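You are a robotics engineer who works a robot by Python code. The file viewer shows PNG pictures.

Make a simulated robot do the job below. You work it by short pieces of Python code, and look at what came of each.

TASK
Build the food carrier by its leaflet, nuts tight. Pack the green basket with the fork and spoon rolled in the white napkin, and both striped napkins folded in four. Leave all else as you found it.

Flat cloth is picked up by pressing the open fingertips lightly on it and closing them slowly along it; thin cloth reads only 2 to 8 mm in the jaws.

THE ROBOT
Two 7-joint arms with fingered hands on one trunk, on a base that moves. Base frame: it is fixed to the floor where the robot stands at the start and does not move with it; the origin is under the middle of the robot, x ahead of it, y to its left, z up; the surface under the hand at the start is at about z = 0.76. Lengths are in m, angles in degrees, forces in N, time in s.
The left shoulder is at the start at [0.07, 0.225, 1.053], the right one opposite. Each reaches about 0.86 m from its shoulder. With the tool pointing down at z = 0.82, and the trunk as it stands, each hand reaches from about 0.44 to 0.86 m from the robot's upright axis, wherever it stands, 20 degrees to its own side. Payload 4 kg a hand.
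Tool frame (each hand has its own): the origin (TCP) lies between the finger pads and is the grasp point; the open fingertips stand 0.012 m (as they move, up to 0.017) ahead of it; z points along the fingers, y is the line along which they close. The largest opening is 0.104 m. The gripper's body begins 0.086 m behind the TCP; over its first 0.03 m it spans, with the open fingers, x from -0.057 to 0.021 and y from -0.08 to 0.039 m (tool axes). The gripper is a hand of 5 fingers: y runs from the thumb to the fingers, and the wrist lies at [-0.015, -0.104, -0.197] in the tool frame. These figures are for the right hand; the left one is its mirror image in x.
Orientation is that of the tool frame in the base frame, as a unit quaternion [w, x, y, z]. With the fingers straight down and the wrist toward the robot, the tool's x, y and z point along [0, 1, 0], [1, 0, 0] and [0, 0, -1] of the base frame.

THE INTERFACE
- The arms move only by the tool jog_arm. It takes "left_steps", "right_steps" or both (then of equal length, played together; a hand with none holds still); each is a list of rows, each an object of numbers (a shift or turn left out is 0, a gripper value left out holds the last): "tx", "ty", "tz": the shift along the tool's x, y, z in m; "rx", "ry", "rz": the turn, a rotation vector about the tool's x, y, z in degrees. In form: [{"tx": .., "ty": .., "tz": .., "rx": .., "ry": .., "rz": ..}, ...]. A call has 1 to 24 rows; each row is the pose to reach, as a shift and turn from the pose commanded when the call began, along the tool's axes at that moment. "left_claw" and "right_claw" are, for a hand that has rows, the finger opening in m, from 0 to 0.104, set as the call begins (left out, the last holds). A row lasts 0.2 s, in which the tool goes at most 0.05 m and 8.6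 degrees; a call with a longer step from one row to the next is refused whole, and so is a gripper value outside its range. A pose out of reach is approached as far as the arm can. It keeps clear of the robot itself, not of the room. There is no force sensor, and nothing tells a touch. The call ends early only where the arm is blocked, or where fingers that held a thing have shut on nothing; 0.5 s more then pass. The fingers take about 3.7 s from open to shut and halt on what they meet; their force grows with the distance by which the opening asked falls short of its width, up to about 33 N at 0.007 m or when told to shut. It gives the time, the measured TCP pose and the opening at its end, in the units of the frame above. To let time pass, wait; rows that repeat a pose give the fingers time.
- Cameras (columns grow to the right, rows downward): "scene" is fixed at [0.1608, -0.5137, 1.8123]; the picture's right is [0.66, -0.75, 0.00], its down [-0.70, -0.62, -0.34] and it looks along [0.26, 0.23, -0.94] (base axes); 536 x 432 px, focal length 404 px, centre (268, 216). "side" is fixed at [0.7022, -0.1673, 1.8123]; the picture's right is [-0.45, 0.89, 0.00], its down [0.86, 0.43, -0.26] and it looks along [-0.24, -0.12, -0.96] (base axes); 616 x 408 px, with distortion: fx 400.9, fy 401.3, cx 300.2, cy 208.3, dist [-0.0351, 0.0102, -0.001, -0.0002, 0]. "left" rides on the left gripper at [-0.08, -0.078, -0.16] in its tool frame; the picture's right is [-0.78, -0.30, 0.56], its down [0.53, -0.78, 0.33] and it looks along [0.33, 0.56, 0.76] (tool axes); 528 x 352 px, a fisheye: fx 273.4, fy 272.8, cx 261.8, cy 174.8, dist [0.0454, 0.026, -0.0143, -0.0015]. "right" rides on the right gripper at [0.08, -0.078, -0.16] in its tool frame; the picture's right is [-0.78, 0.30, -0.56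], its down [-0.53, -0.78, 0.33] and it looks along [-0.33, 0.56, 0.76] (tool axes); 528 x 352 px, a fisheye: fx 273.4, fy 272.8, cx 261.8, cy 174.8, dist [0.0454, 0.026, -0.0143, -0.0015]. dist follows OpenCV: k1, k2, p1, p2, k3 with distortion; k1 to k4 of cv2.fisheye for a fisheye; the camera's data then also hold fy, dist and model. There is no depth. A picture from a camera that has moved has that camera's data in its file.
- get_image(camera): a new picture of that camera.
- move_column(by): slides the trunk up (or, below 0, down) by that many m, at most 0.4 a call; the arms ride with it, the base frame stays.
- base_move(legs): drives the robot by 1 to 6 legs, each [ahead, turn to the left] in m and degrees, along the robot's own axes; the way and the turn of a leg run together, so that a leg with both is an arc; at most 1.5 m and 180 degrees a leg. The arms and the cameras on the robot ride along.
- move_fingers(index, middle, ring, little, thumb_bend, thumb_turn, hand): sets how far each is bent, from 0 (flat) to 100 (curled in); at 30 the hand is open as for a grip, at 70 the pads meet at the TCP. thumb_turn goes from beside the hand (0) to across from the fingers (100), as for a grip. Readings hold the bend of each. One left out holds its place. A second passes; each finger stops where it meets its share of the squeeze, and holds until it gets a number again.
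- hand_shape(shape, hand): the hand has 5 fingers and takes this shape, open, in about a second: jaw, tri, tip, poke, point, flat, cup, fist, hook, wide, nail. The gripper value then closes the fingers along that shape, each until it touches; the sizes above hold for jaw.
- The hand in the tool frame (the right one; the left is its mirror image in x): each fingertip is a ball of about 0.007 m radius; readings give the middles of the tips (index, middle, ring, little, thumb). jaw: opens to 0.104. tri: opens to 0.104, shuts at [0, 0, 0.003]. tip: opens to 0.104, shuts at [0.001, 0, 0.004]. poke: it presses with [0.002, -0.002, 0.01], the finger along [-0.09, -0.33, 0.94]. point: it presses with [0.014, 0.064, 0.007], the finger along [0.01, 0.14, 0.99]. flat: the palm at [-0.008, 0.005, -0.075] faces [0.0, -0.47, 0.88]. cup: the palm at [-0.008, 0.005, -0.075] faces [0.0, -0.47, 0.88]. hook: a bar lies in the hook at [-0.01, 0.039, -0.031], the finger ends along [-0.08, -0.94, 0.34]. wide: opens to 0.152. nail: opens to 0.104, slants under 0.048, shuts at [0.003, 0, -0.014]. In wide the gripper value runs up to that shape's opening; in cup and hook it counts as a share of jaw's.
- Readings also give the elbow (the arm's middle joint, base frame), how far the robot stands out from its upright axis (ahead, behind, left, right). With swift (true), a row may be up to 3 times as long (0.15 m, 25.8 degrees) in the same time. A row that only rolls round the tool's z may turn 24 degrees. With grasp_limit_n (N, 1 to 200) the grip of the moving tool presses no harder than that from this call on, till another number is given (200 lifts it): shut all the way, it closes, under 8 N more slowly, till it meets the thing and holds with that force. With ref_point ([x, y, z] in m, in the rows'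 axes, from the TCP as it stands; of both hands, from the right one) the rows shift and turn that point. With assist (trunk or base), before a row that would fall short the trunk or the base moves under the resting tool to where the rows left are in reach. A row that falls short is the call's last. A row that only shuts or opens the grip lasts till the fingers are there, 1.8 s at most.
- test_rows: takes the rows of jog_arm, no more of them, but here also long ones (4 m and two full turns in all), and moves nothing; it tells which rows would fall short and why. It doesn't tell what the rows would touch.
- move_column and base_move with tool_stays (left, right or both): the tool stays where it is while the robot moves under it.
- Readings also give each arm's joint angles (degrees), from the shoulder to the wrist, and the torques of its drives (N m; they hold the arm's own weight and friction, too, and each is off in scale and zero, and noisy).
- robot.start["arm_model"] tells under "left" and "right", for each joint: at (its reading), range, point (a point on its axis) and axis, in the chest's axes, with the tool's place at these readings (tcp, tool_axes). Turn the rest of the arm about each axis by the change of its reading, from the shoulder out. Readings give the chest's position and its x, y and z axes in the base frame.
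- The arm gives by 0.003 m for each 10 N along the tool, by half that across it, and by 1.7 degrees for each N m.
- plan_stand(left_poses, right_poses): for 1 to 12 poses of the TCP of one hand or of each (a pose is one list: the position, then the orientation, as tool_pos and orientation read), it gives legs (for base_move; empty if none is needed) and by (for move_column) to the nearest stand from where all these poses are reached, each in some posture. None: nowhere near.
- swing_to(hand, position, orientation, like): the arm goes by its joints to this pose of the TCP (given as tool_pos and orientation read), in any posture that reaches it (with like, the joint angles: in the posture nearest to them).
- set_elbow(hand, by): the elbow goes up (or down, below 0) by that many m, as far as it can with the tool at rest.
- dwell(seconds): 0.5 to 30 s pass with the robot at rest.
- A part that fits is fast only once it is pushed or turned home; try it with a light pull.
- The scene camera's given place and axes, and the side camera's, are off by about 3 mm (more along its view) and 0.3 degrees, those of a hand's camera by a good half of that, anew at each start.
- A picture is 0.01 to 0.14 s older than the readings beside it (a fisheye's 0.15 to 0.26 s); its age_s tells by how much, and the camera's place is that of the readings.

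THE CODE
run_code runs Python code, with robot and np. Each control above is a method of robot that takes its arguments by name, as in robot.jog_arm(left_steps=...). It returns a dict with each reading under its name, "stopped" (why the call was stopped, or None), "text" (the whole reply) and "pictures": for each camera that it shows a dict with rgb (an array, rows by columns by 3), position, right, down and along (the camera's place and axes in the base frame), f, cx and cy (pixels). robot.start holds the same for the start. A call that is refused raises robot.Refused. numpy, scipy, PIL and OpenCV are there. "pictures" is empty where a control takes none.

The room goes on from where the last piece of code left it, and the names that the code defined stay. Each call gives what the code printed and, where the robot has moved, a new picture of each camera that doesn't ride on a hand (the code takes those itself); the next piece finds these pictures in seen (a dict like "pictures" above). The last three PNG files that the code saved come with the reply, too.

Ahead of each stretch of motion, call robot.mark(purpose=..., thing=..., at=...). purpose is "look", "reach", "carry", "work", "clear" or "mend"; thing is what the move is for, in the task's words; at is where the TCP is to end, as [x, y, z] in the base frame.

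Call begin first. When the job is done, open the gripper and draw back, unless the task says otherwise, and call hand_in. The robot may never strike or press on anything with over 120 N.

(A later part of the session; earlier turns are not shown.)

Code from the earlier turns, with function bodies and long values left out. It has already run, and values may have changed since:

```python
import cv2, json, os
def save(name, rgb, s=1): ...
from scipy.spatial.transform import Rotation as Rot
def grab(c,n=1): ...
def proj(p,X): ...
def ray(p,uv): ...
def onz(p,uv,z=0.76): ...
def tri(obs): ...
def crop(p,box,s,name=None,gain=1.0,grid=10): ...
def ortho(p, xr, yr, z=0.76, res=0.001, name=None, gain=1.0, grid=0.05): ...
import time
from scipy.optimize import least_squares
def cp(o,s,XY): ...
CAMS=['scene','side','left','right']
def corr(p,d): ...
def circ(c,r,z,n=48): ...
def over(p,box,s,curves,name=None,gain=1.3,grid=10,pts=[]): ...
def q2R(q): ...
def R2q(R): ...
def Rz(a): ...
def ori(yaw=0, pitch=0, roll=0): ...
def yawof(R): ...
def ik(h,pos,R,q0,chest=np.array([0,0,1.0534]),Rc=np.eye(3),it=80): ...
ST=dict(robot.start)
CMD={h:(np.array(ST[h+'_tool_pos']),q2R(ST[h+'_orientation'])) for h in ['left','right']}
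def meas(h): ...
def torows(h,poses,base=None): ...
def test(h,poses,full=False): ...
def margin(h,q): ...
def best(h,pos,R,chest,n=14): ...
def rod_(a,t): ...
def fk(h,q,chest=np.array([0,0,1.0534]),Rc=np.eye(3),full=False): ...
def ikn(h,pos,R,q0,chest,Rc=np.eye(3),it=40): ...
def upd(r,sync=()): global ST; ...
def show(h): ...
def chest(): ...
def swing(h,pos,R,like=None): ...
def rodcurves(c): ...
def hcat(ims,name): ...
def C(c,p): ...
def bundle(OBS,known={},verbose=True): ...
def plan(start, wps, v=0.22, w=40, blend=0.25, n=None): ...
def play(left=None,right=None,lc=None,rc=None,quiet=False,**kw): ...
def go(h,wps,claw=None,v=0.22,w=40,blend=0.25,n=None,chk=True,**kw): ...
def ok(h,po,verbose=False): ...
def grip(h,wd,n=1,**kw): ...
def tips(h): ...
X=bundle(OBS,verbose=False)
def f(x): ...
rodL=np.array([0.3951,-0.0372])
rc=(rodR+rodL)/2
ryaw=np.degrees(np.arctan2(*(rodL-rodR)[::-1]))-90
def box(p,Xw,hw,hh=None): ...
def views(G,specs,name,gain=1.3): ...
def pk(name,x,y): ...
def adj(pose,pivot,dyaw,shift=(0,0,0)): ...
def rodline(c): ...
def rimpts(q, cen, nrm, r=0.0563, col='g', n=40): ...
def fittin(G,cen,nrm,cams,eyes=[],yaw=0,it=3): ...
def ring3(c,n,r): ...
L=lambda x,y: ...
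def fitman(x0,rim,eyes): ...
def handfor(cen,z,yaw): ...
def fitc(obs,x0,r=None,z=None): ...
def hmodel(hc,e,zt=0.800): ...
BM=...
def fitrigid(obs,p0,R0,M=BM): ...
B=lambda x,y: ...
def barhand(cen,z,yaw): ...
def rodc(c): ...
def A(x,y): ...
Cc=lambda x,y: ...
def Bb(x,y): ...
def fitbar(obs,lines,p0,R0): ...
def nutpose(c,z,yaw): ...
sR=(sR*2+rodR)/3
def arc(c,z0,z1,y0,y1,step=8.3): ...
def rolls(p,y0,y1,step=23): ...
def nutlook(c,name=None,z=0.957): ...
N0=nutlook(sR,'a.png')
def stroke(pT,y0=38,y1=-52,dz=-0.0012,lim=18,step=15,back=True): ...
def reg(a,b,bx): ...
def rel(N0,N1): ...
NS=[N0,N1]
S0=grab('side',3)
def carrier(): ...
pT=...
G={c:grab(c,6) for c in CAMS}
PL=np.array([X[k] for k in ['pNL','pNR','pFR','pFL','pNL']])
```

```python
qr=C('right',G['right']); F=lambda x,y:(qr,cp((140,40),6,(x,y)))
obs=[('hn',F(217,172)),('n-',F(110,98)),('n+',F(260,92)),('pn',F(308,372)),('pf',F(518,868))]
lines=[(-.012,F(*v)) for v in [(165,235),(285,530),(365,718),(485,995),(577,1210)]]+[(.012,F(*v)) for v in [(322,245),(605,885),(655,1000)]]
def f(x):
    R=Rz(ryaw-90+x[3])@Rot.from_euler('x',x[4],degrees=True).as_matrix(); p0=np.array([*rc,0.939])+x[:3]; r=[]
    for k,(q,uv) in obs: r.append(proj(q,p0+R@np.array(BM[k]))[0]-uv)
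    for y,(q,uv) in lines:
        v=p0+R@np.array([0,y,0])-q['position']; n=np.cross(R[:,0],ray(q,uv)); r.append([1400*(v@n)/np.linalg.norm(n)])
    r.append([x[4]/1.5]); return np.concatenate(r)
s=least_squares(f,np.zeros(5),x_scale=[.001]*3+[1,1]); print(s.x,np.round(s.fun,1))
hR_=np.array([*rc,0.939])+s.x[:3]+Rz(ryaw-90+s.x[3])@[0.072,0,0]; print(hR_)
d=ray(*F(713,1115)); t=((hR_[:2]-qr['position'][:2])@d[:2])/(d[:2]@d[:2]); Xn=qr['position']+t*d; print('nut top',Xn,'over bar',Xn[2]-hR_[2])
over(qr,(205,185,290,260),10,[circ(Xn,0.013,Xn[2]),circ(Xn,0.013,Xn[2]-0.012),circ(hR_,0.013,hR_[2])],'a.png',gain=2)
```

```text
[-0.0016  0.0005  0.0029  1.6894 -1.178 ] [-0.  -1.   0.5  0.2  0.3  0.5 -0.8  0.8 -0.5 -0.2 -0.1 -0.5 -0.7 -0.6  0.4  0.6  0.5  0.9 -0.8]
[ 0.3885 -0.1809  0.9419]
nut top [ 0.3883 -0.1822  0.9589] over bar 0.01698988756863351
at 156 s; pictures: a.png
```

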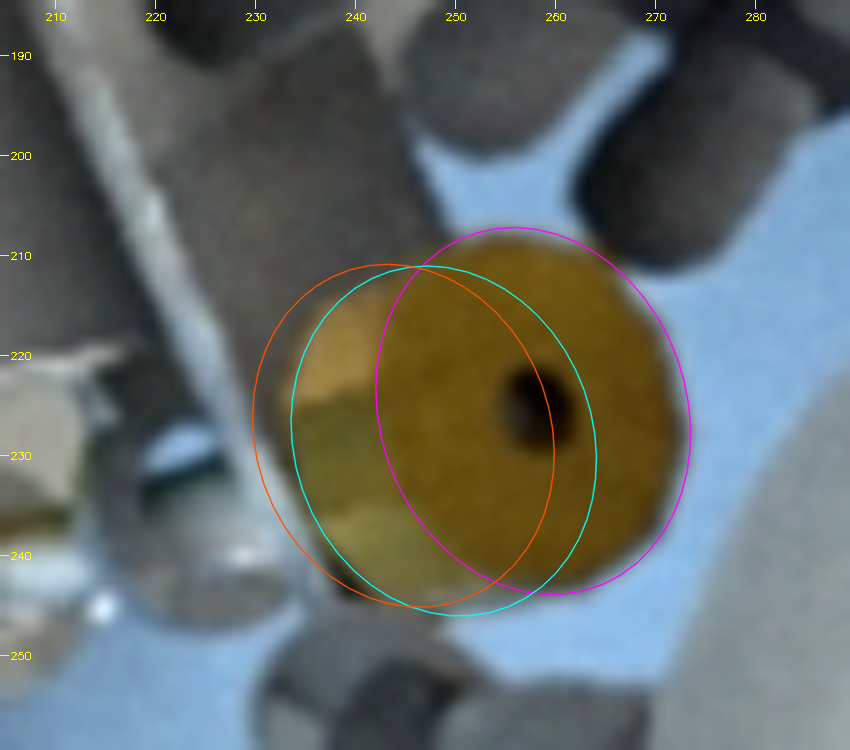

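```python
def g32(p): return cv2.GaussianBlur(cv2.cvtColor(p['rgb'],cv2.COLOR_RGB2GRAY).astype(np.float32),(0,0),0.7)
def track(a,b,pts,win=15):
    A_=cv2.cvtColor(a['rgb'],cv2.COLOR_RGB2GRAY); B_=cv2.cvtColor(b['rgb'],cv2.COLOR_RGB2GRAY)
    B_=np.clip(B_*(A_.mean()/B_.mean()),0,255).astype(np.uint8)
    o,st,er=cv2.calcOpticalFlowPyrLK(A_,B_,np.float32(pts).reshape(-1,1,2),None,winSize=(win,win),maxLevel=2,criteria=(3,50,1e-3)); return o[:,0]
ref=NS[-1][0]; q0=C('right',ref)
# leaflet plane
lf0=X['leaf']; lfn=np.cross(np.array([0.8212,-0.292,1.0228])-lf0,[0.02,0.41,0]); lfn/=np.linalg.norm(lfn)
def onpl(q,uv,p0,n): d=ray(q,uv); return q['position']+d*((p0-q['position'])@n)/(d@n)
FP=[((87,152),0.765),((140,285),0.765),((54,24),0.74),((181,22),0.74),((313,307),0.765),((324,325),0.761),((177,66),0.945),((160,57),0.941),((183,56),0.941),((20,100),0),((30,60),0),((70,330),0),((25,140),0)]
FL=[(241,42),(283,72),(307,33),(331,72),(367,52),(396,98),(424,147),(355,119),(386,127),(450,155)]
pts=[p for p,z in FP]+FL; W3=np.array([onz(q0,p,z) for p,z in FP]+[onpl(q0,p,lf0,lfn) for p in FL])
def nutedge(p,uv):
    # centre of the nut's top from the hole, by a tight template
    return uv
def nutz(p,uv):
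    o=track(ref,p,pts)
    s=least_squares(lambda x:(proj(corr(q0,x),W3)-o).ravel(),np.zeros(6),loss='soft_l1',f_scale=0.2,x_scale=0.001)
    q=corr(q0,s.x); d=ray(q,uv); t=((sR-q['position'][:2])@d[:2])/(d[:2]@d[:2]); Xn=q['position']+t*d
    return np.round(Xn,4),np.round(np.median(np.abs(s.fun)),2)
for p,uv in NS: print(nutz(p,uv))
```

```text
(array([ 0.3886, -0.1821,  0.9599]), np.float64(0.06))
(array([ 0.3885, -0.1823,  0.9593]), np.float64(0.05))
(array([ 0.3886, -0.1822,  0.9593]), np.float64(0.04))
(array([ 0.3886, -0.182 ,  0.9591]), np.float64(0.05))
(array([ 0.3886, -0.182 ,  0.9593]), np.float64(0.05))
(array([ 0.3886, -0.1822,  0.9589]), np.float64(0.0))
at 156 s; pictures: none, as the robot has not moved
```

```python
pT=np.array([pT[0],pT[1],0.957])
play(right=[(pT,ori(38))]*2,quiet=True)
play(right=[(pT,ori(38))],rc=0.0,grasp_limit_n=18)
a=nutlook(sR); print(nutz(*a),ST['right_joint torques'])
play(right=[(pT+[0,0,0.0015],ori(38)),(pT+[0,0,0.003],ori(38)),(pT+[0,0,0.003],ori(38))])
b=nutlook(sR); print(nutz(*b),ST['right_joint torques']); carrier()
hcat([crop(n[0],(205,185,290,260),7,gain=2,grid=0) for n in (a,b)],'b.png')
```

```text
right t=158.6 [ 0.3894 -0.181   0.9568] yaw 37.7 z [-0.001 -0.002 -1.   ] err mm [ 0.6  0.1 -0.2] deg [-0.1  0.1 -0.3] w 0.0182 q [117, 49, -126, 123, 75, -36, 35] stop None
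hole px [255.43 226.62] -> at axis [ 0.3886 -0.1824  0.9574]
(array([ 0.3886, -0.1822,  0.9586]), np.float64(0.07)) [14.21, -2.09, 6.6, -1.28, -0.27, 0.46, 0.08]
right t=159.7 [ 0.3895 -0.1813  0.9576] yaw 37.7 z [-0.002  0.001 -1.   ] err mm [ 0.7 -0.2 -2.4] deg [ 0.1  0.1 -0.3] w 0.0164 q [117, 49, -126, 123, 76, -36, 35] stop None
hole px [254.38 227.06] -> at axis [ 0.3885 -0.1827  0.9569]
(array([ 0.3886, -0.1824,  0.9588]), np.float64(0.07)) [15.4, -2.05, 8.79, -2.2, -0.59, 1.25, 0.04]
   plate shift (side px) [-0.01  0.01]
at 160 s; pictures: scene, side, b.png
```

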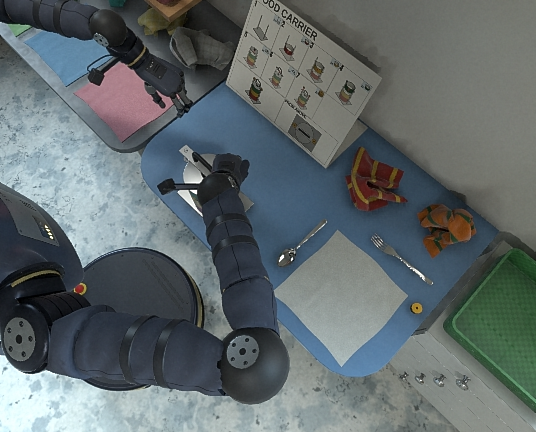

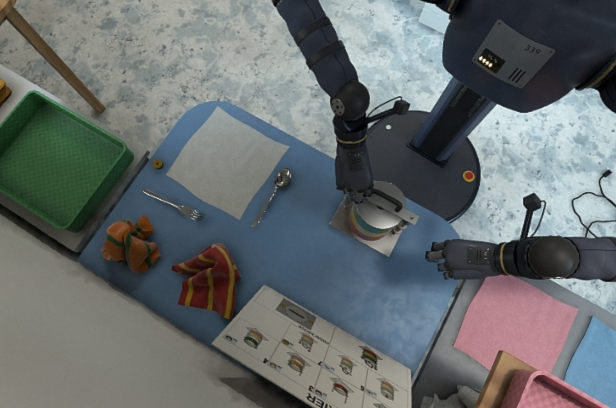

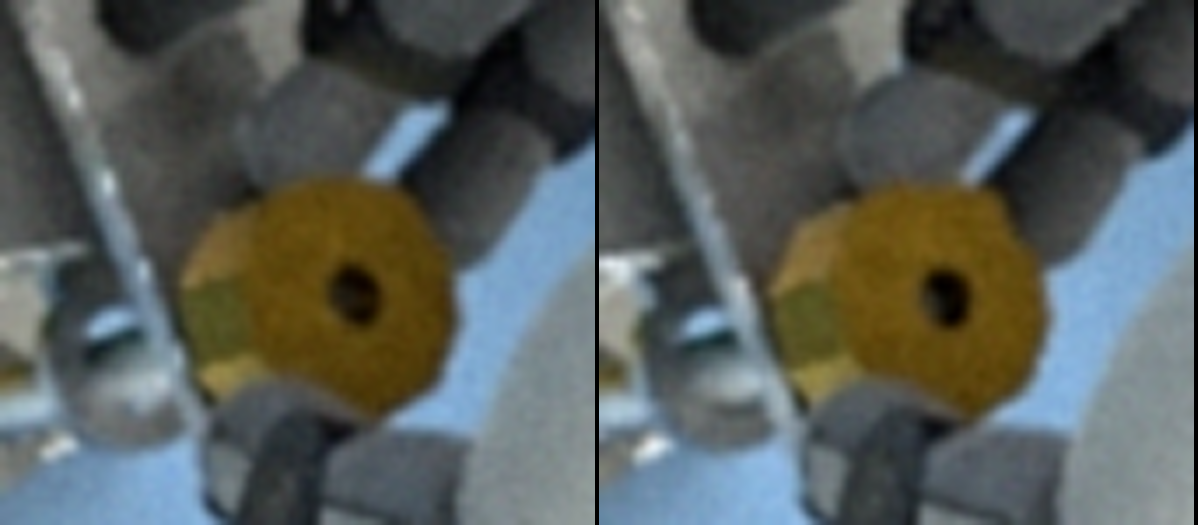

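```python
def phase(q,Xn):
    im=q['rgb'].astype(np.float32); yel=im[...,0]-im[...,2]
    v=Xn[:2]-q['position'][:2]; a0=np.arctan2(v[1],v[0]); th=a0+np.radians(np.linspace(-85,85,69)); rr=np.linspace(0.009,0.017,33); r=[];T=[]
    for t in th:
        uv=proj(q,Xn+np.outer(rr,[np.cos(t),np.sin(t),0])).astype(np.float32); y=cv2.remap(yel,uv[:,:1],uv[:,1:],cv2.INTER_LINEAR)[:,0]
        hi=y[:5].mean(); lo=y[-6:].mean()
        if hi-lo<25: continue
        thr=(hi+lo)/2; k=np.argmax(y<thr)
        if k: r.append(rr[k-1]+(rr[1]-rr[0])*(y[k-1]-thr)/(y[k-1]-y[k])); T.append(t)
    T=np.array(T); A_=np.stack([np.ones_like(T),np.cos(T),np.sin(T),np.cos(2*T),np.sin(2*T),np.cos(10*T),np.sin(10*T)],1); c=np.linalg.lstsq(A_,np.array(r),rcond=None)[0]
    return np.degrees(np.arctan2(c[6],c[5]))/10%36, np.hypot(c[5],c[6])*1000
def nutstate(p,uv):
    o=track(ref,p,pts); x0=np.zeros(6); qq=C('right',p)
    s=least_squares(lambda x:(proj(corr(qq,x),W3)-o).ravel(),x0,loss='soft_l1',f_scale=0.2,x_scale=0.001)
    q=corr(qq,s.x); d=ray(q,uv); t=((sR-q['position'][:2])@d[:2])/(d[:2]@d[:2]); Xn=q['position']+t*d
    ph,am=phase(q,Xn); print('   z %.4f phase %.1f amp %.2f res %.2f'%(Xn[2],ph,am,np.median(np.abs(s.fun)))); return Xn[2],ph
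for n in NS: nutstate(*n)
def stroke(pT,y0,y1,lim=20,dz=-0.0005,back=True,closed=False):
    pT=np.array(pT); pD=pT+[0,0,dz]
    a=play(right=([] if closed else [CMD['right']])+[(pD,ori(y0-7))]+rolls(pD,y0-7,y1,20),rc=0.0,grasp_limit_n=lim)
    print('   tips',np.round(np.array(ST['right_fingertips'])[[0,1,4]]*1000,1).tolist(),'tq',ST['right_joint torques'])
    if a and back: a=play(right=[CMD['right'],(pT,ori(y1+7))]+rolls(pT,y1+7,y0),rc=0.033,quiet=True)
    return a
pT=np.array([pT[0]-0.0003,pT[1]+0.0005,0.9565])
play(right=[(pT,ori(31))]+rolls(pT,31,-58,20)); print(ST['right_joint torques'])
play(right=[CMD['right']]+rolls(pT,-58,42),rc=0.033,quiet=True)
NS.append(nutlook(sR)); nutstate(*NS[-1]); carrier()
```

```text
z 0.9599 phase 11.9 amp 0.13 res 0.06
   z 0.9593 phase 30.0 amp 0.18 res 0.05
   z 0.9593 phase 17.0 amp 0.20 res 0.04
   z 0.9591 phase 33.9 amp 0.13 res 0.05
   z 0.9593 phase 19.0 amp 0.18 res 0.05
   z 0.9589 phase 0.1 amp 0.23 res 0.00
right t=161.4 [ 0.3902 -0.1829  0.9567] yaw -58.1 z [ 0.007 -0.002 -1.   ] err mm [ 1.7 -2.3  0.2] deg [-0.1 -0.4 -0.1] w 0.0164 q [108, 24, -112, 118, 74, -99, 142] stop None
[15.5, -1.98, 7.35, -1.28, -0.57, 0.06, 0.19]
hole px [255.75 228.11] -> at axis [ 0.3886 -0.1831  0.9556]
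   z 0.9592 phase 18.8 amp 0.22 res 0.31
   plate shift (side px) [-0.02 -0.01]
at 164 s; pictures: scene, side
```

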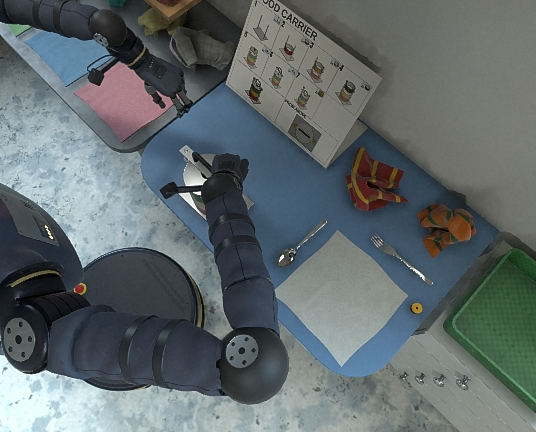

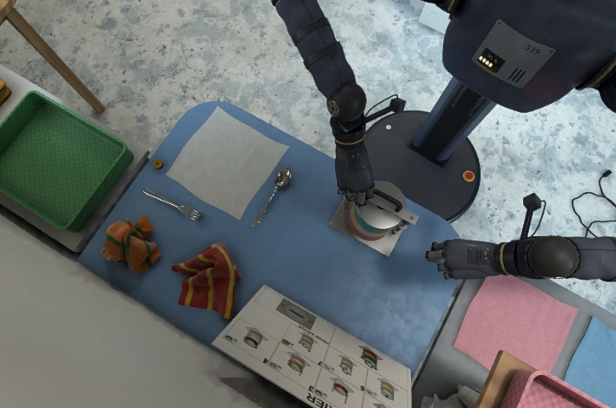

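```python
pT=np.array([0.3888,-0.1812,0.9563])
def strokes(n,y0=42,y1=-52,lim=20,drop=0.0002):
    global pT,lastph
    for k in range(n):
        pT=pT-[0,0,drop]
        if not stroke(pT,y0,y1,lim): break
        NS.append(nutlook(sR)); z,ph=nutstate(*NS[-1]); dev=(ph-lastph-(y1-y0)+18)%36-18; lastph=ph; print('   lag %.1f'%dev)
        if carrier()>0.7 or abs(dev)>9: break
lastph=18.8
strokes(4)
```

```text
right t=166.8 [ 0.3902 -0.1819  0.9558] yaw -52.4 z [ 0.005 -0.002 -1.   ] err mm [ 1.4 -0.7  0.2] deg [-0.1 -0.3 -0.4] w 0.0179 q [106, 26, -111, 120, 70, -98, 137] stop None
   tips [[8.6, 13.4, 4.3], [-9.5, 14.2, 3.1], [0.1, -19.7, 1.8]] tq [14.45, -1.41, 5.86, -0.52, 0.21, -0.62, 0.02]
hole px [256.83 226.36] -> at axis [ 0.3886 -0.1831  0.9592]
   z 0.9587 phase 33.4 amp 0.13 res 0.09
   lag 0.6
   plate shift (side px) [-0.02  0.01]
right t=172.1 [ 0.3893 -0.1817  0.9555] yaw -52.0 z [ 0.004 -0.007 -1.   ] err mm [ 0.5 -0.5  0.1] deg [-0.4 -0.3  0. ] w 0.0153 q [107, 26, -112, 120, 71, -98, 137] stop None
   tips [[10.5, 12.9, 3.5], [-9.3, 15.7, 4.1], [-2.1, -17.4, 2.6]] tq [15.15, -1.44, 5.83, -0.94, -0.25, -0.3, 0.04]
hole px [256.42 225.96] -> at axis [ 0.3886 -0.1824  0.9575]
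   z 0.9589 phase 19.0 amp 0.20 res 0.13
   lag 7.6
   plate shift (side px) [-0.03 -0.01]
right t=177.4 [ 0.3898 -0.182   0.955 ] yaw -52.4 z [ 0.005 -0.002 -1.   ] err mm [ 1.  -0.8 -0.2] deg [-0.1 -0.3 -0.4] w 0.0148 q [108, 26, -112, 120, 71, -97, 137] stop None
   tips [[10.2, 12.7, 4.4], [-10.3, 14.6, 3.5], [-0.5, -18.3, 3.3]] tq [14.6, -1.4, 6.06, -1.0, -0.22, -0.41, 0.01]
hole px [255.05 227.66] -> at axis [ 0.3885 -0.1836  0.9553]
   z 0.9580 phase 27.8 amp 0.11 res 0.30
   lag -5.2
   plate shift (side px) [-0.01 -0.01]
right t=182.8 [ 0.39   -0.1825  0.9547] yaw -52.3 z [ 0.001 -0.002 -1.   ] err mm [ 1.2 -1.3 -0.3] deg [-0.1 -0.  -0.3] w 0.0166 q [106, 26, -111, 120, 70, -98, 137] stop None
   tips [[9.0, 13.5, 3.5], [-8.2, 15.1, 4.0], [-1.1, -19.4, 3.4]] tq [15.52, -1.7, 6.95, -0.88, -0.34, -0.27, 0.05]
hole px [256.31 227.07] -> at axis [ 0.3886 -0.1833  0.9582]
   z 0.9577 phase 14.1 amp 0.19 res 0.11
   lag 8.4
   plate shift (side px) [0.1  0.03]
at 185 s; pictures: scene, side
```

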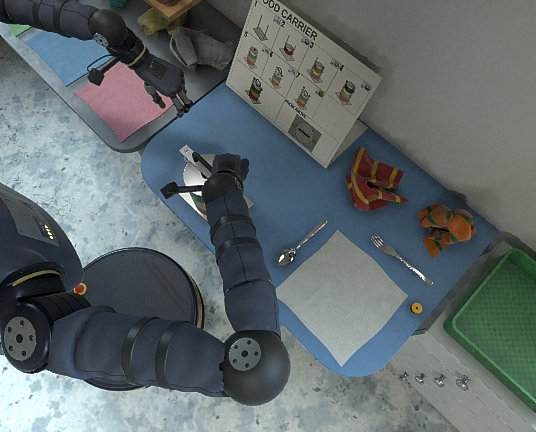

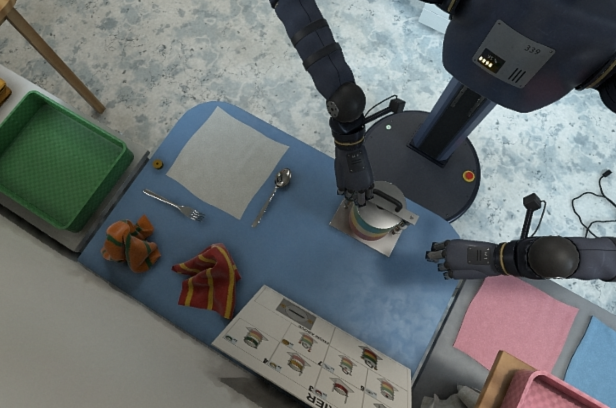

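```python
def strokes(n,y0=42,y1=-52,lim=20,drop=0.0002):
    global pT,lastph
    for k in range(n):
        pT=pT-[0,0,drop]; pT[2]=max(pT[2],0.9548)
        if not stroke(pT,y0,y1,lim): break
        NS.append(nutlook(sR)); z,ph=nutstate(*NS[-1]); dev=(ph-lastph-(y1-y0)+18)%36-18; lastph=ph; print('   lag %.1f'%dev)
        if carrier()>0.7 or abs(dev)>11: break
strokes(5)
hcat([crop(n[0],(225,200,280,252),5,gain=2.2,grid=0) for n in NS[-5:]],'b.png')
```

```text
right t=188.3 [ 0.3896 -0.1826  0.9546] yaw -52.1 z [ 0.004 -0.007 -1.   ] err mm [ 0.8 -1.4 -0.2] deg [-0.4 -0.3 -0.1] w 0.0182 q [107, 26, -112, 120, 71, -98, 137] stop None
   tips [[9.0, 12.2, 3.3], [-9.6, 15.4, 4.4], [-1.1, -18.9, 2.2]] tq [14.87, -1.07, 5.94, -1.19, -0.2, -0.35, -0.01]
hole px [254.18 229.17] -> at axis [ 0.3885 -0.1842  0.9535]
   z 0.9574 phase 32.8 amp 0.15 res 0.31
   lag 4.7
   plate shift (side px) [0.12 0.02]
right t=193.5 [ 0.3904 -0.1822  0.9548] yaw -52.1 z [ 0.003 -0.008 -1.   ] err mm [ 1.6 -1.   0.2] deg [-0.4 -0.1 -0.1] w 0.0161 q [108, 25, -113, 120, 71, -97, 137] stop None
   tips [[7.9, 12.6, 4.3], [-9.7, 14.7, 4.7], [-0.8, -19.6, 1.9]] tq [14.8, -1.76, 6.66, -0.89, -0.36, -0.16, 0.21]
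hole px [254.55 227.66] -> at axis [ 0.3886 -0.1831  0.9543]
   z 0.9572 phase 10.4 amp 0.21 res 0.29
   lag -0.5
   plate shift (side px) [0.09 0.02]
right t=199.3 [ 0.3898 -0.1829  0.9544] yaw -52.1 z [ 0.008 -0.004 -1.   ] err mm [ 1.  -1.7 -0. ] deg [-0.2 -0.4 -0.1] w 0.0156 q [106, 26, -111, 120, 70, -98, 136] stop None
   tips [[9.4, 12.6, 4.1], [-9.3, 14.4, 3.5], [-0.6, -18.8, 3.1]] tq [14.64, -1.32, 7.03, -0.9, -0.65, 0.13, 0.23]
hole px [254.56 227.42] -> at axis [ 0.3885 -0.1833  0.9546]
   z 0.9577 phase 23.4 amp 0.15 res 0.29
   lag -0.9
   plate shift (side px) [0.11 0.03]
right t=204.6 [ 0.391  -0.1825  0.9546] yaw -52.1 z [ 0.003 -0.003 -1.   ] err mm [ 2.2 -1.3  0.3] deg [-0.2 -0.2 -0.1] w 0.0133 q [107, 26, -112, 120, 71, -97, 137] stop None
   tips [[7.8, 11.8, 5.2], [-8.8, 14.2, 3.9], [-0.4, -18.5, 2.7]] tq [14.83, -1.43, 6.12, -0.44, 0.12, -0.04, 0.09]
hole px [256.28 227.29] -> at axis [ 0.3886 -0.183   0.9569]
   z 0.9565 phase 10.9 amp 0.13 res 0.15
   lag 9.5
   plate shift (side px) [-0.18 -0.06]
right t=210.1 [ 0.3895 -0.1838  0.9542] yaw -52.2 z [ 0.006 -0.004 -1.   ] err mm [ 0.7 -2.6 -0.1] deg [-0.3 -0.3 -0.2] w 0.014 q [107, 26, -112, 120, 71, -97, 137] stop None
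   tips [[8.7, 12.1, 4.2], [-8.5, 13.1, 5.3], [-2.1, -20.5, 2.7]] tq [14.66, -1.76, 7.26, -0.89, -0.41, 0.2, 0.08]
hole px [252.08 224.95] -> at axis [ 0.3887 -0.1816  0.9506]
   z 0.9551 phase 27.5 amp 0.10 res 0.52
   lag 2.6
   plate shift (side px) [0.83 0.61]
at 213 s; pictures: scene, side, b.png
```

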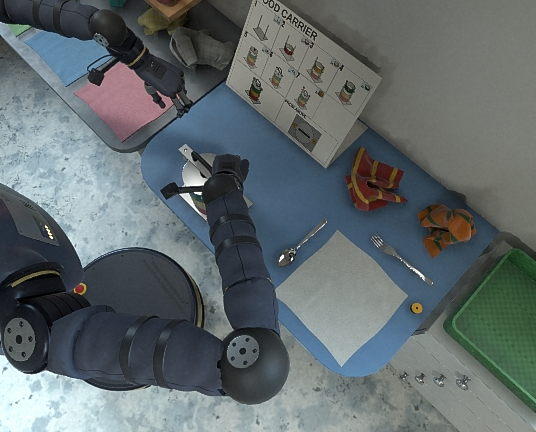

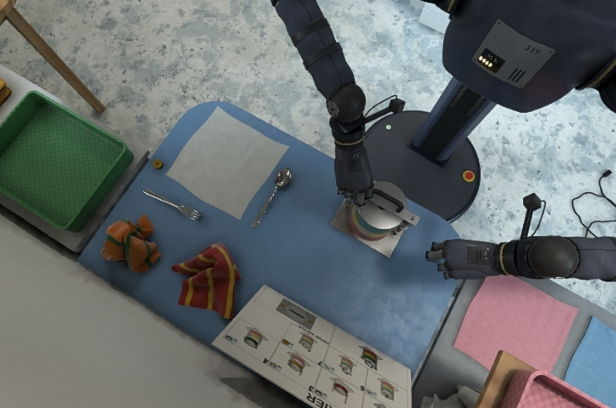

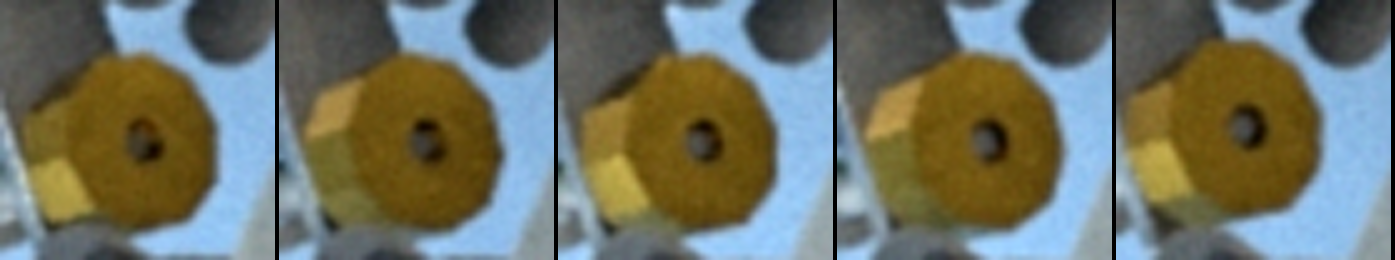

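```python
def platepose():
    s=grab('side',4); q=C('side',s); cs=np.array([X['pFR'],X['pFL']]); uv=proj(q,cs)
    o=track(Sref,s,uv,11); W=np.array([onz(q,u,0.765) for u in o]); W0=np.array([onz(q,u,0.765) for u in uv])
    a=np.degrees(np.arctan2(*(W[1]-W[0])[1::-1])-np.arctan2(*(W0[1]-W0[0])[1::-1]))
    T=lambda p:(Rz(a)@(np.array([*p[:2],0])-W0.mean(0))+W.mean(0))[:2]
    return T,a
Sref=S0; sR0=sR.copy()
T,a=platepose(); print(a,T(sR0)-sR0)
sR=T(sR0)
# keep only features that do not ride with the carrier
keep=[i for i in range(len(pts)) if i not in (0,1,6,7,8)]; pts=[pts[i] for i in keep]; W3=W3[keep]
print(nutz(*NS[-1])); nutstate(*NS[-1])
```

```text
-0.6569293446799972 [-0.0008  0.0037]
(array([ 0.3878, -0.1811,  0.9592]), np.float64(0.44))
   z 0.9592 phase 27.4 amp 0.08 res 0.44
at 213 s; pictures: none, as the robot has not moved
```

```python
G={c:grab(c,6) for c in CAMS}
views(G,[('side',np.array([*rc,0.8]),45,7,[PL]),('left',np.array([*rc,0.82]),100,3.2,[PL]+rodc(rodL)[:2])],'a.png')
views(G,[('right',np.array([*rc,0.85]),130,3,[PL,circ(sR0,0.013,0.956)]),('scene',np.array([*rc,0.8]),50,6,[PL])],'b.png'); show('right')
```

```text
a.png [('side', (326, 171, 416, 261), 7, 0), ('left', (256, 9, 456, 209), 3.2, 634)]
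b.png [('right', (49, 47, 309, 307), 3, 0), ('scene', (163, 143, 263, 243), 6, 784)]
right t=213.2 [ 0.3888 -0.1821  0.9541] yaw 41.8 z [-0.002 -0.005 -1.   ] err mm [ 0.  -0.9 -0.7] deg [-0.3  0.1 -0.2] w 0.033 q [118, 49, -128, 122, 80, -33, 27] stop None
at 213 s; pictures: a.png, b.png
```

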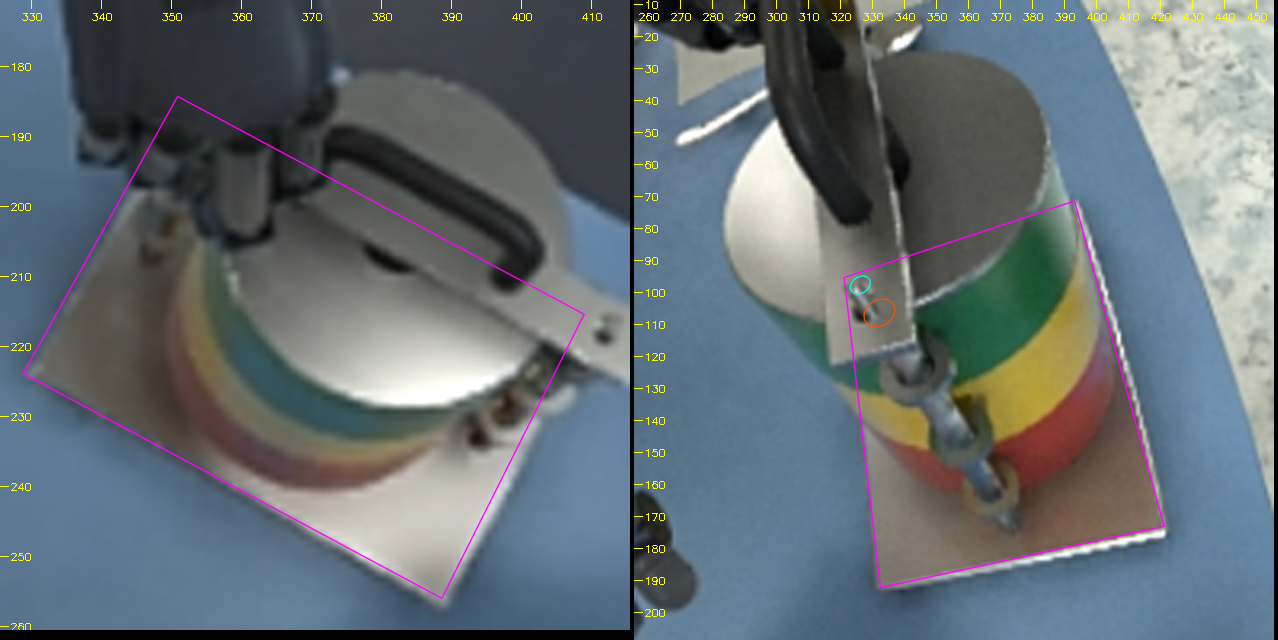

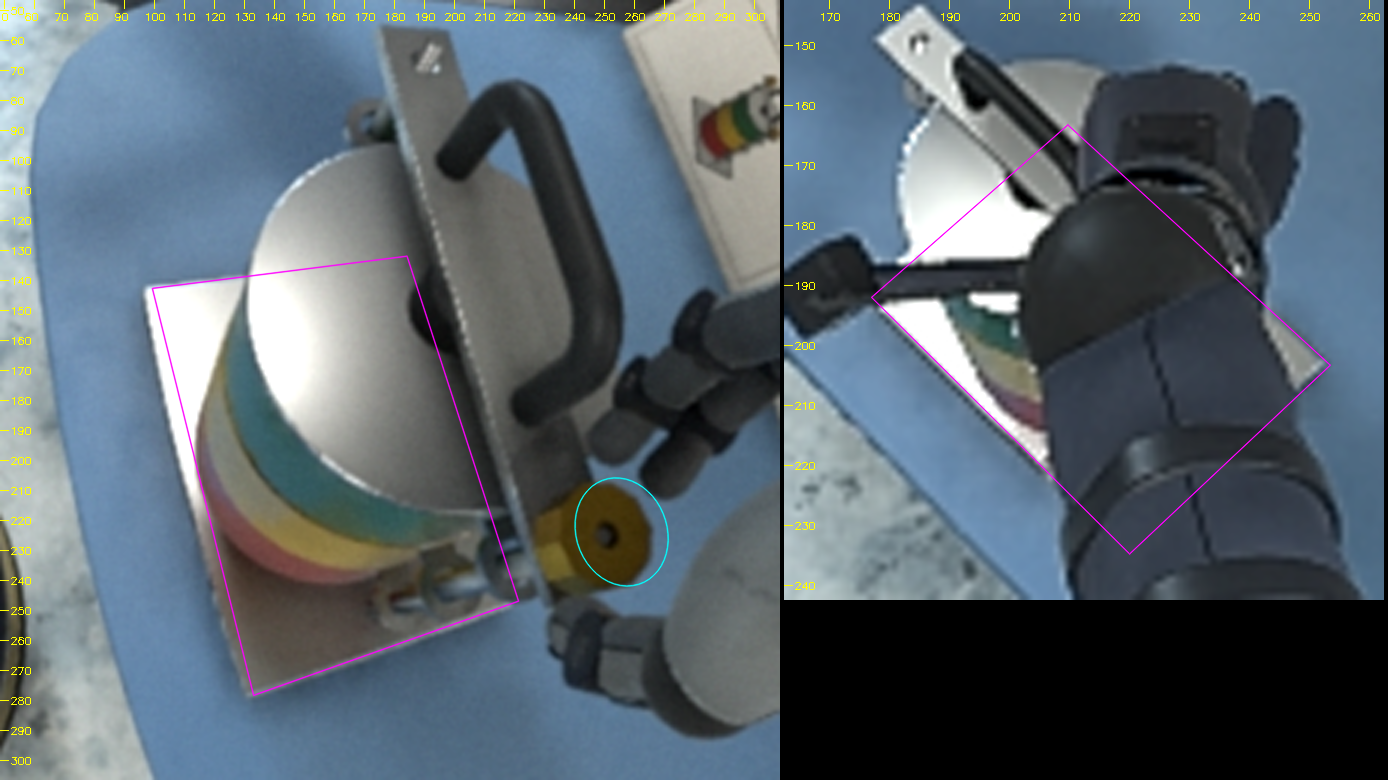

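```python
e=onz(*pk('b.png',605,535),0.9562); print(e)
sR=(e[:2]*2+T(sR0))/3; print(sR)
def lookph(z):
    time.sleep(0.4)
    p,uv=nutlook(sR,None,z); q=C('right',p); Xn=onz(q,uv,z); ph,am=phase(q,Xn); print('   centre',np.round(Xn,4),'phase %.1f amp %.2f'%(ph,am)); NS.append((p,uv)); return Xn,ph
_,lastph=lookph(0.9562)
S0=grab('side',3)
def strokes(n,y0=40,y1=-44,lim=22,z=0.956,zt=0.955):
    global lastph
    for k in range(n):
        if not stroke([*sR,zt],y0,y1,lim,dz=-0.0002): break
        Xn,ph=lookph(z); dev=(ph-lastph-(y1-y0)+18)%36-18; lastph=ph; print('   lag %.1f'%dev)
        if carrier()>0.7 or abs(dev)>11: break
strokes(3)
hcat([crop(n[0],(225,200,280,252),5,gain=2.2,grid=0) for n in NS[-4:]],'b.png')
```

```text
[ 0.3835 -0.1807  0.9562]
[ 0.3849 -0.1797]
hole px [251.92 224.69] -> at axis [ 0.3848 -0.1811  0.9563]
   centre [ 0.3849 -0.1811  0.9562] phase 23.8 amp 0.08
Traceback (most recent call last):
  File "code83", line 15, in <module>
    strokes(3)
    ~~~~~~~^^^
  File "code83", line 12, in strokes
    if not stroke([*sR,zt],y0,y1,lim,dz=-0.0002): break
           ~~~~~~^^^^^^^^^^^^^^^^^^^^^^^^^^^^^^^
  File "code78", line 21, in stroke
    a=play(right=([] if closed else [CMD['right']])+[(pD,ori(y0-7))]+rolls(pD,y0-7,y1,20),rc=0.0,grasp_limit_n=lim)
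  File "code18", line 27, in play
    r=upd(robot.jog_arm(**a,**kw))
          ~~~~~~~~~~~~~^^^^^^^^^^
Refused: row 2 steps farther than a row can; nothing moved
at 213 s; pictures: scene, side
```

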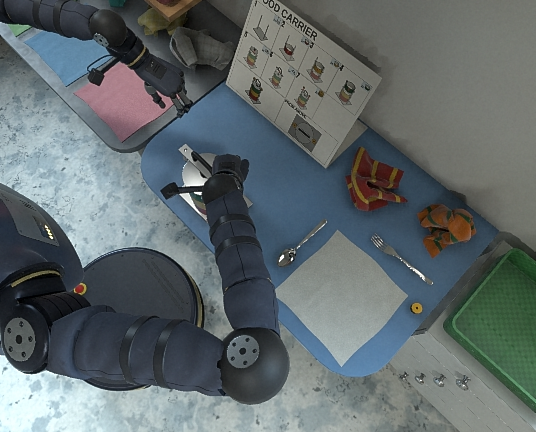

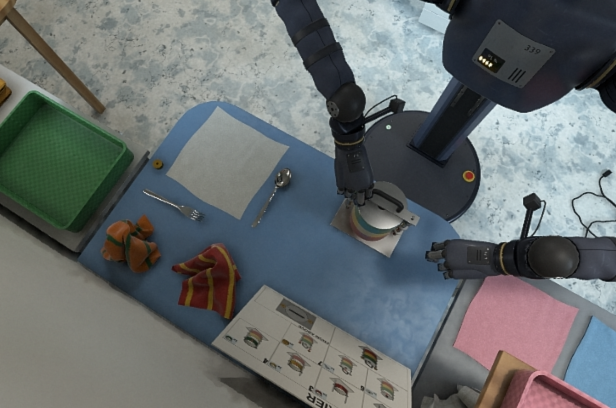

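```python
sR=np.array([0.3846,-0.1801])
play(right=[(np.array([*sR,0.955]),ori(40))],quiet=True)
strokes(3)
hcat([crop(n[0],(225,200,280,252),5,gain=2.2,grid=0) for n in NS[-4:]],'b.png')
```

```text
right t=216.1 [ 0.385  -0.1791  0.9544] yaw -43.8 z [ 0.004 -0.005 -1.   ] err mm [ 0.4  1.  -0.4] deg [-0.3 -0.2  0.2] w 0.0182 q [108, 28, -113, 123, 67, -94, 132] stop None
   tips [[8.8, 12.6, 3.3], [-9.7, 16.9, 4.5], [-5.7, -16.1, 2.2]] tq [15.97, 0.13, 5.79, -2.19, -0.57, -1.31, 0.15]
hole px [256.07 229.78] -> at axis [ 0.3841 -0.1837  0.955 ]
   centre [ 0.3834 -0.1836  0.956 ] phase 1.9 amp 0.13
   lag -9.8
   plate shift (side px) [-3.02  1.07]
at 219 s; pictures: scene, side, b.png
```

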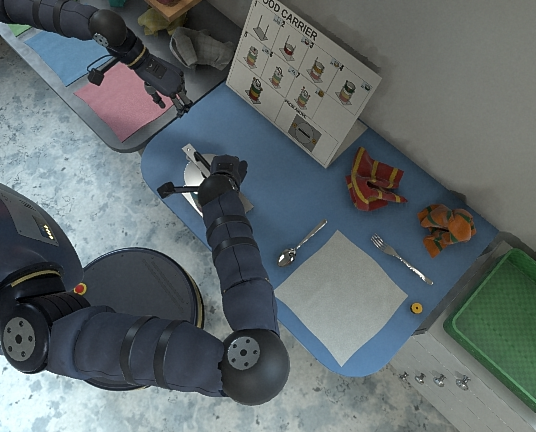

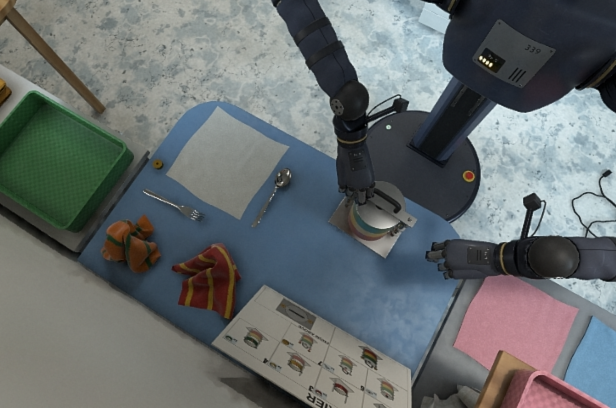

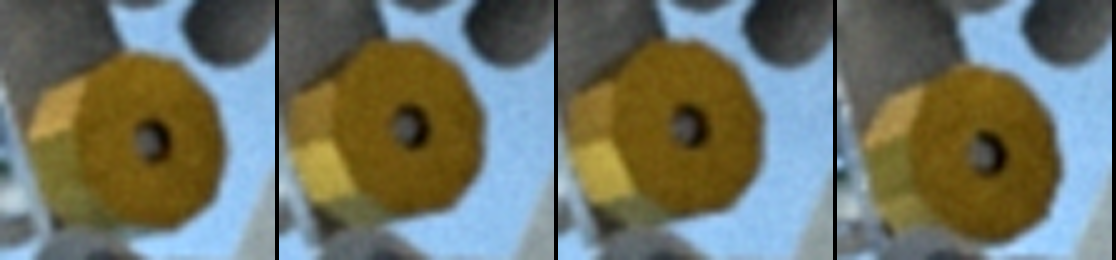

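```python
G={c:grab(c,6) for c in CAMS}
views(G,[('side',np.array([*rc,0.8]),45,7),('left',np.array([*rc,0.82]),100,3.5)],'a.png')
views(G,[('right',np.array([*rc,0.85]),130,4)],'b.png')
```

```text
a.png [('side', (326, 171, 416, 261), 7, 0), ('left', (255, 8, 455, 208), 3.5, 634)]
b.png [('right', (50, 48, 310, 308), 4, 0)]
at 219 s; pictures: a.png, b.png
```

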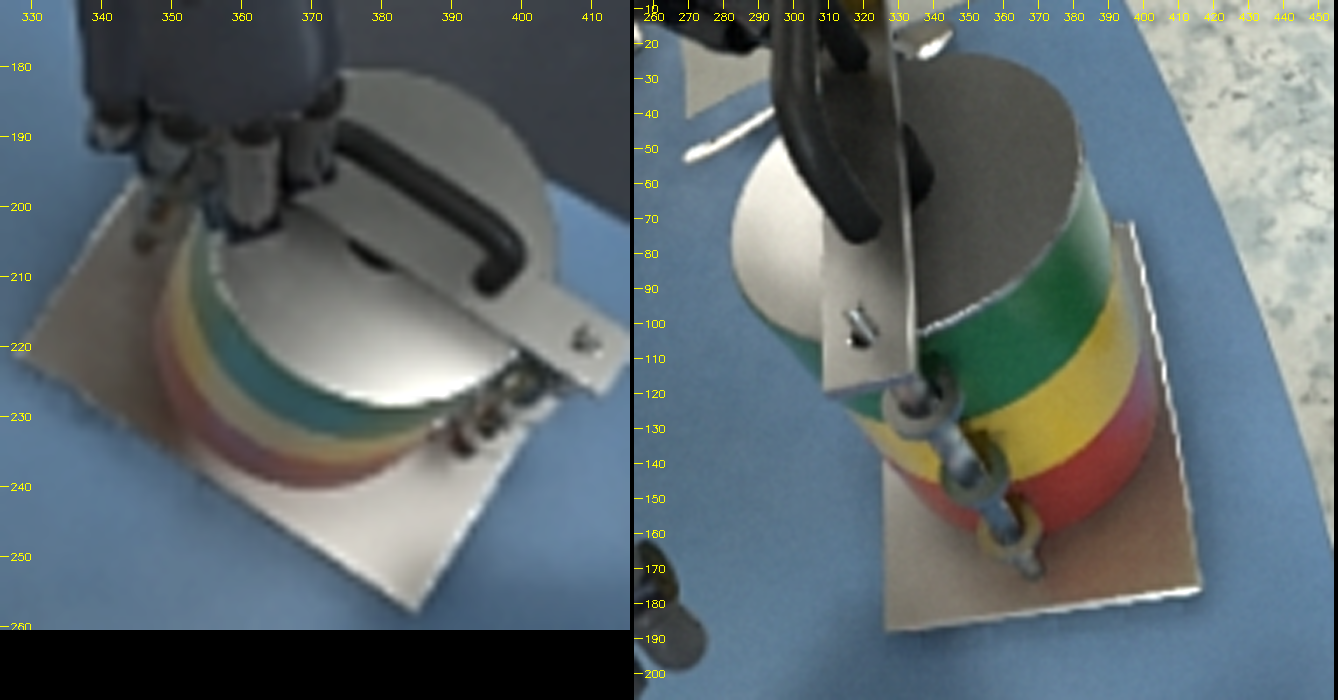

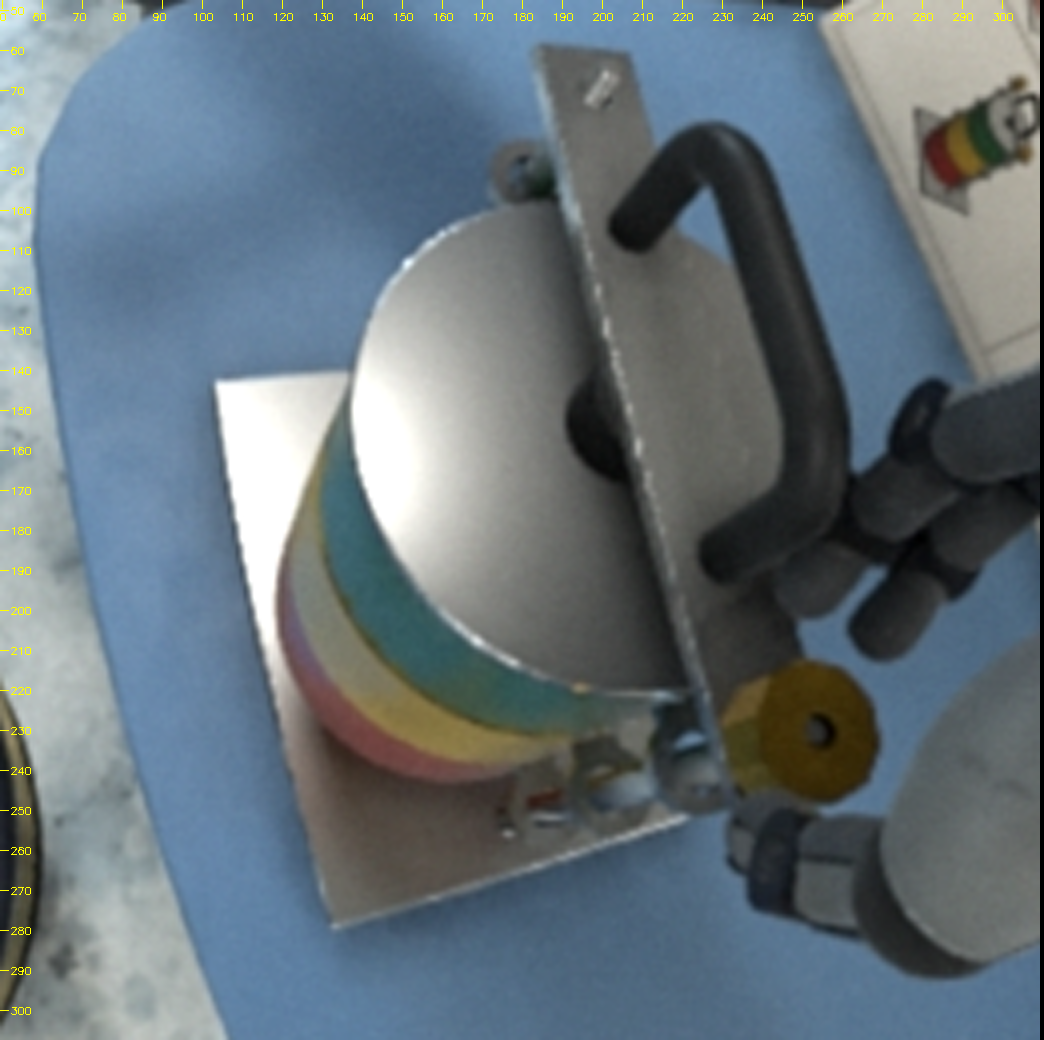

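```python
def rigid2(A_,B_):
    A_=np.array(A_)[:,:2]; B_=np.array(B_)[:,:2]; a=A_-A_.mean(0); b=B_-B_.mean(0)
    an=np.degrees(np.arctan2((a[:,0]*b[:,1]-a[:,1]*b[:,0]).sum(),(a*b).sum())); R=Rz(an)[:2,:2]
    print('rot %.2f res'%an,np.round(np.linalg.norm(a@R.T-b,axis=1)*1000,1)); return (lambda p:R@(np.array(p)[:2]-A_.mean(0))+B_.mean(0)),an
cs=[('pFR',pk('a.png',8,353)),('pFL',pk('a.png',417,612)),('pFL',pk('a.png',886,631)),('pNL',pk('a.png',1203,592)),('pNR',pk('a.png',1134,222)),('pNL',pk('b.png',215,381)),('pNR',pk('b.png',333,930))]
T,an=rigid2([X[k] for k,_ in cs],[onz(*o,0.7655) for _,o in cs])
print('R',T(sR0),'L',T(rodL),'FL',T(X['pFL']),'cen',T(rc),'nut',onz(*pk('b.png',820,732),0.956))
sR=(T(sR0)+onz(*pk('b.png',820,732),0.956)[:2])/2
pS=T([0.4475,-0.0345]); Rs=ori(-80,25); print(pS)
wp=[((pS[0]+0.012,pS[1]+0.05,0.86),Rs),((pS[0],pS[1]+0.004,0.80),Rs),((*pS,0.773),Rs,0.04)]
ok('left',plan(CMD['left'],wp),True)
Rs@np.array([[0.015,-0.104,-0.197],[-0.08,-0.078,-0.16]]).T+np.array([*pS,0.773])[:,None]
```

```text
rot -4.31 res [2.5 2.2 1.8 2.4 1.4 1.5 1.2]
R [ 0.3843 -0.1834] L [ 0.4015 -0.04  ] FL [ 0.4665 -0.0308] cen [ 0.3925 -0.1117] nut [ 0.3819 -0.1836  0.956 ]
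[ 0.454  -0.0412]
every row is in reach
at 219 s; pictures: scene, side
```

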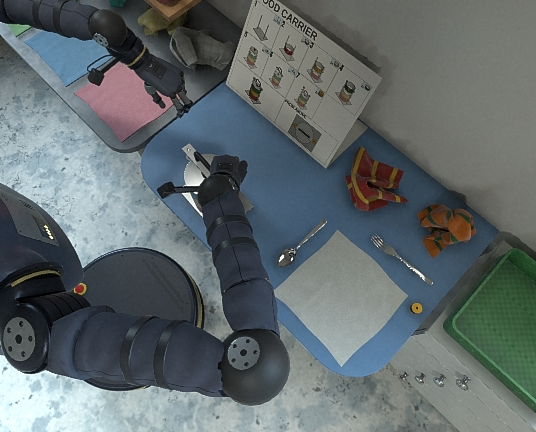

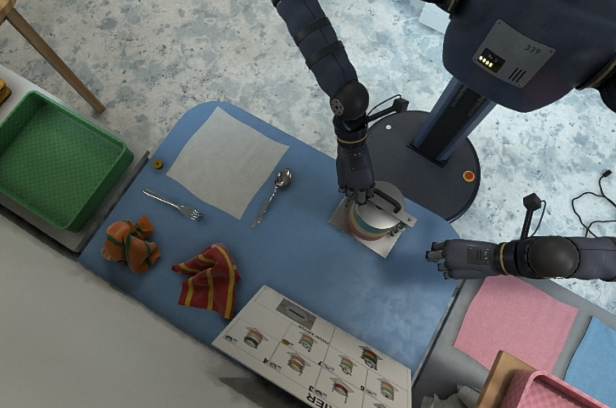

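```python
pS=pS+[0.001,-0.003]
robot.mark(purpose='reach',thing='base plate of the food carrier, to steady it',at=[*pS,0.775])
go('left',[((pS[0]+0.012,pS[1]+0.05,0.86),Rs),((pS[0],pS[1]+0.004,0.80),Rs),((*pS,0.785),Rs,0.05),((*pS,0.7745),Rs,0.02)],claw=0.004,v=0.15)
print(ST['left_fingertips'])
G={c:grab(c,4) for c in ['left','side']}
views(G,[('left',np.array([*pS,0.775]),90,4),('side',np.array([*pS,0.8]),40,7)],'a.png')
```

```text
left t=221.9 [ 0.4557 -0.0431  0.7801] yaw -79.7 z [ 0.077 -0.417 -0.906] err mm [0.7 1.1 5.6] deg [-0.1 -0.1  0.4] w 0.0039 q [51, 40, -81, 90, 113, -22, -60] stop None
[[-0.0088, 0.0097, 0.0043], [0.0084, 0.0091, 0.0038], [0.025, -0.0068, -0.056], [0.036, -0.0078, -0.0623], [-0.0013, -0.005, 0.001]]
a.png [('left', (181, 134, 361, 314), 4, 0), ('side', (344, 209, 424, 289), 7, 724)]
at 222 s; pictures: scene, side, a.png
```

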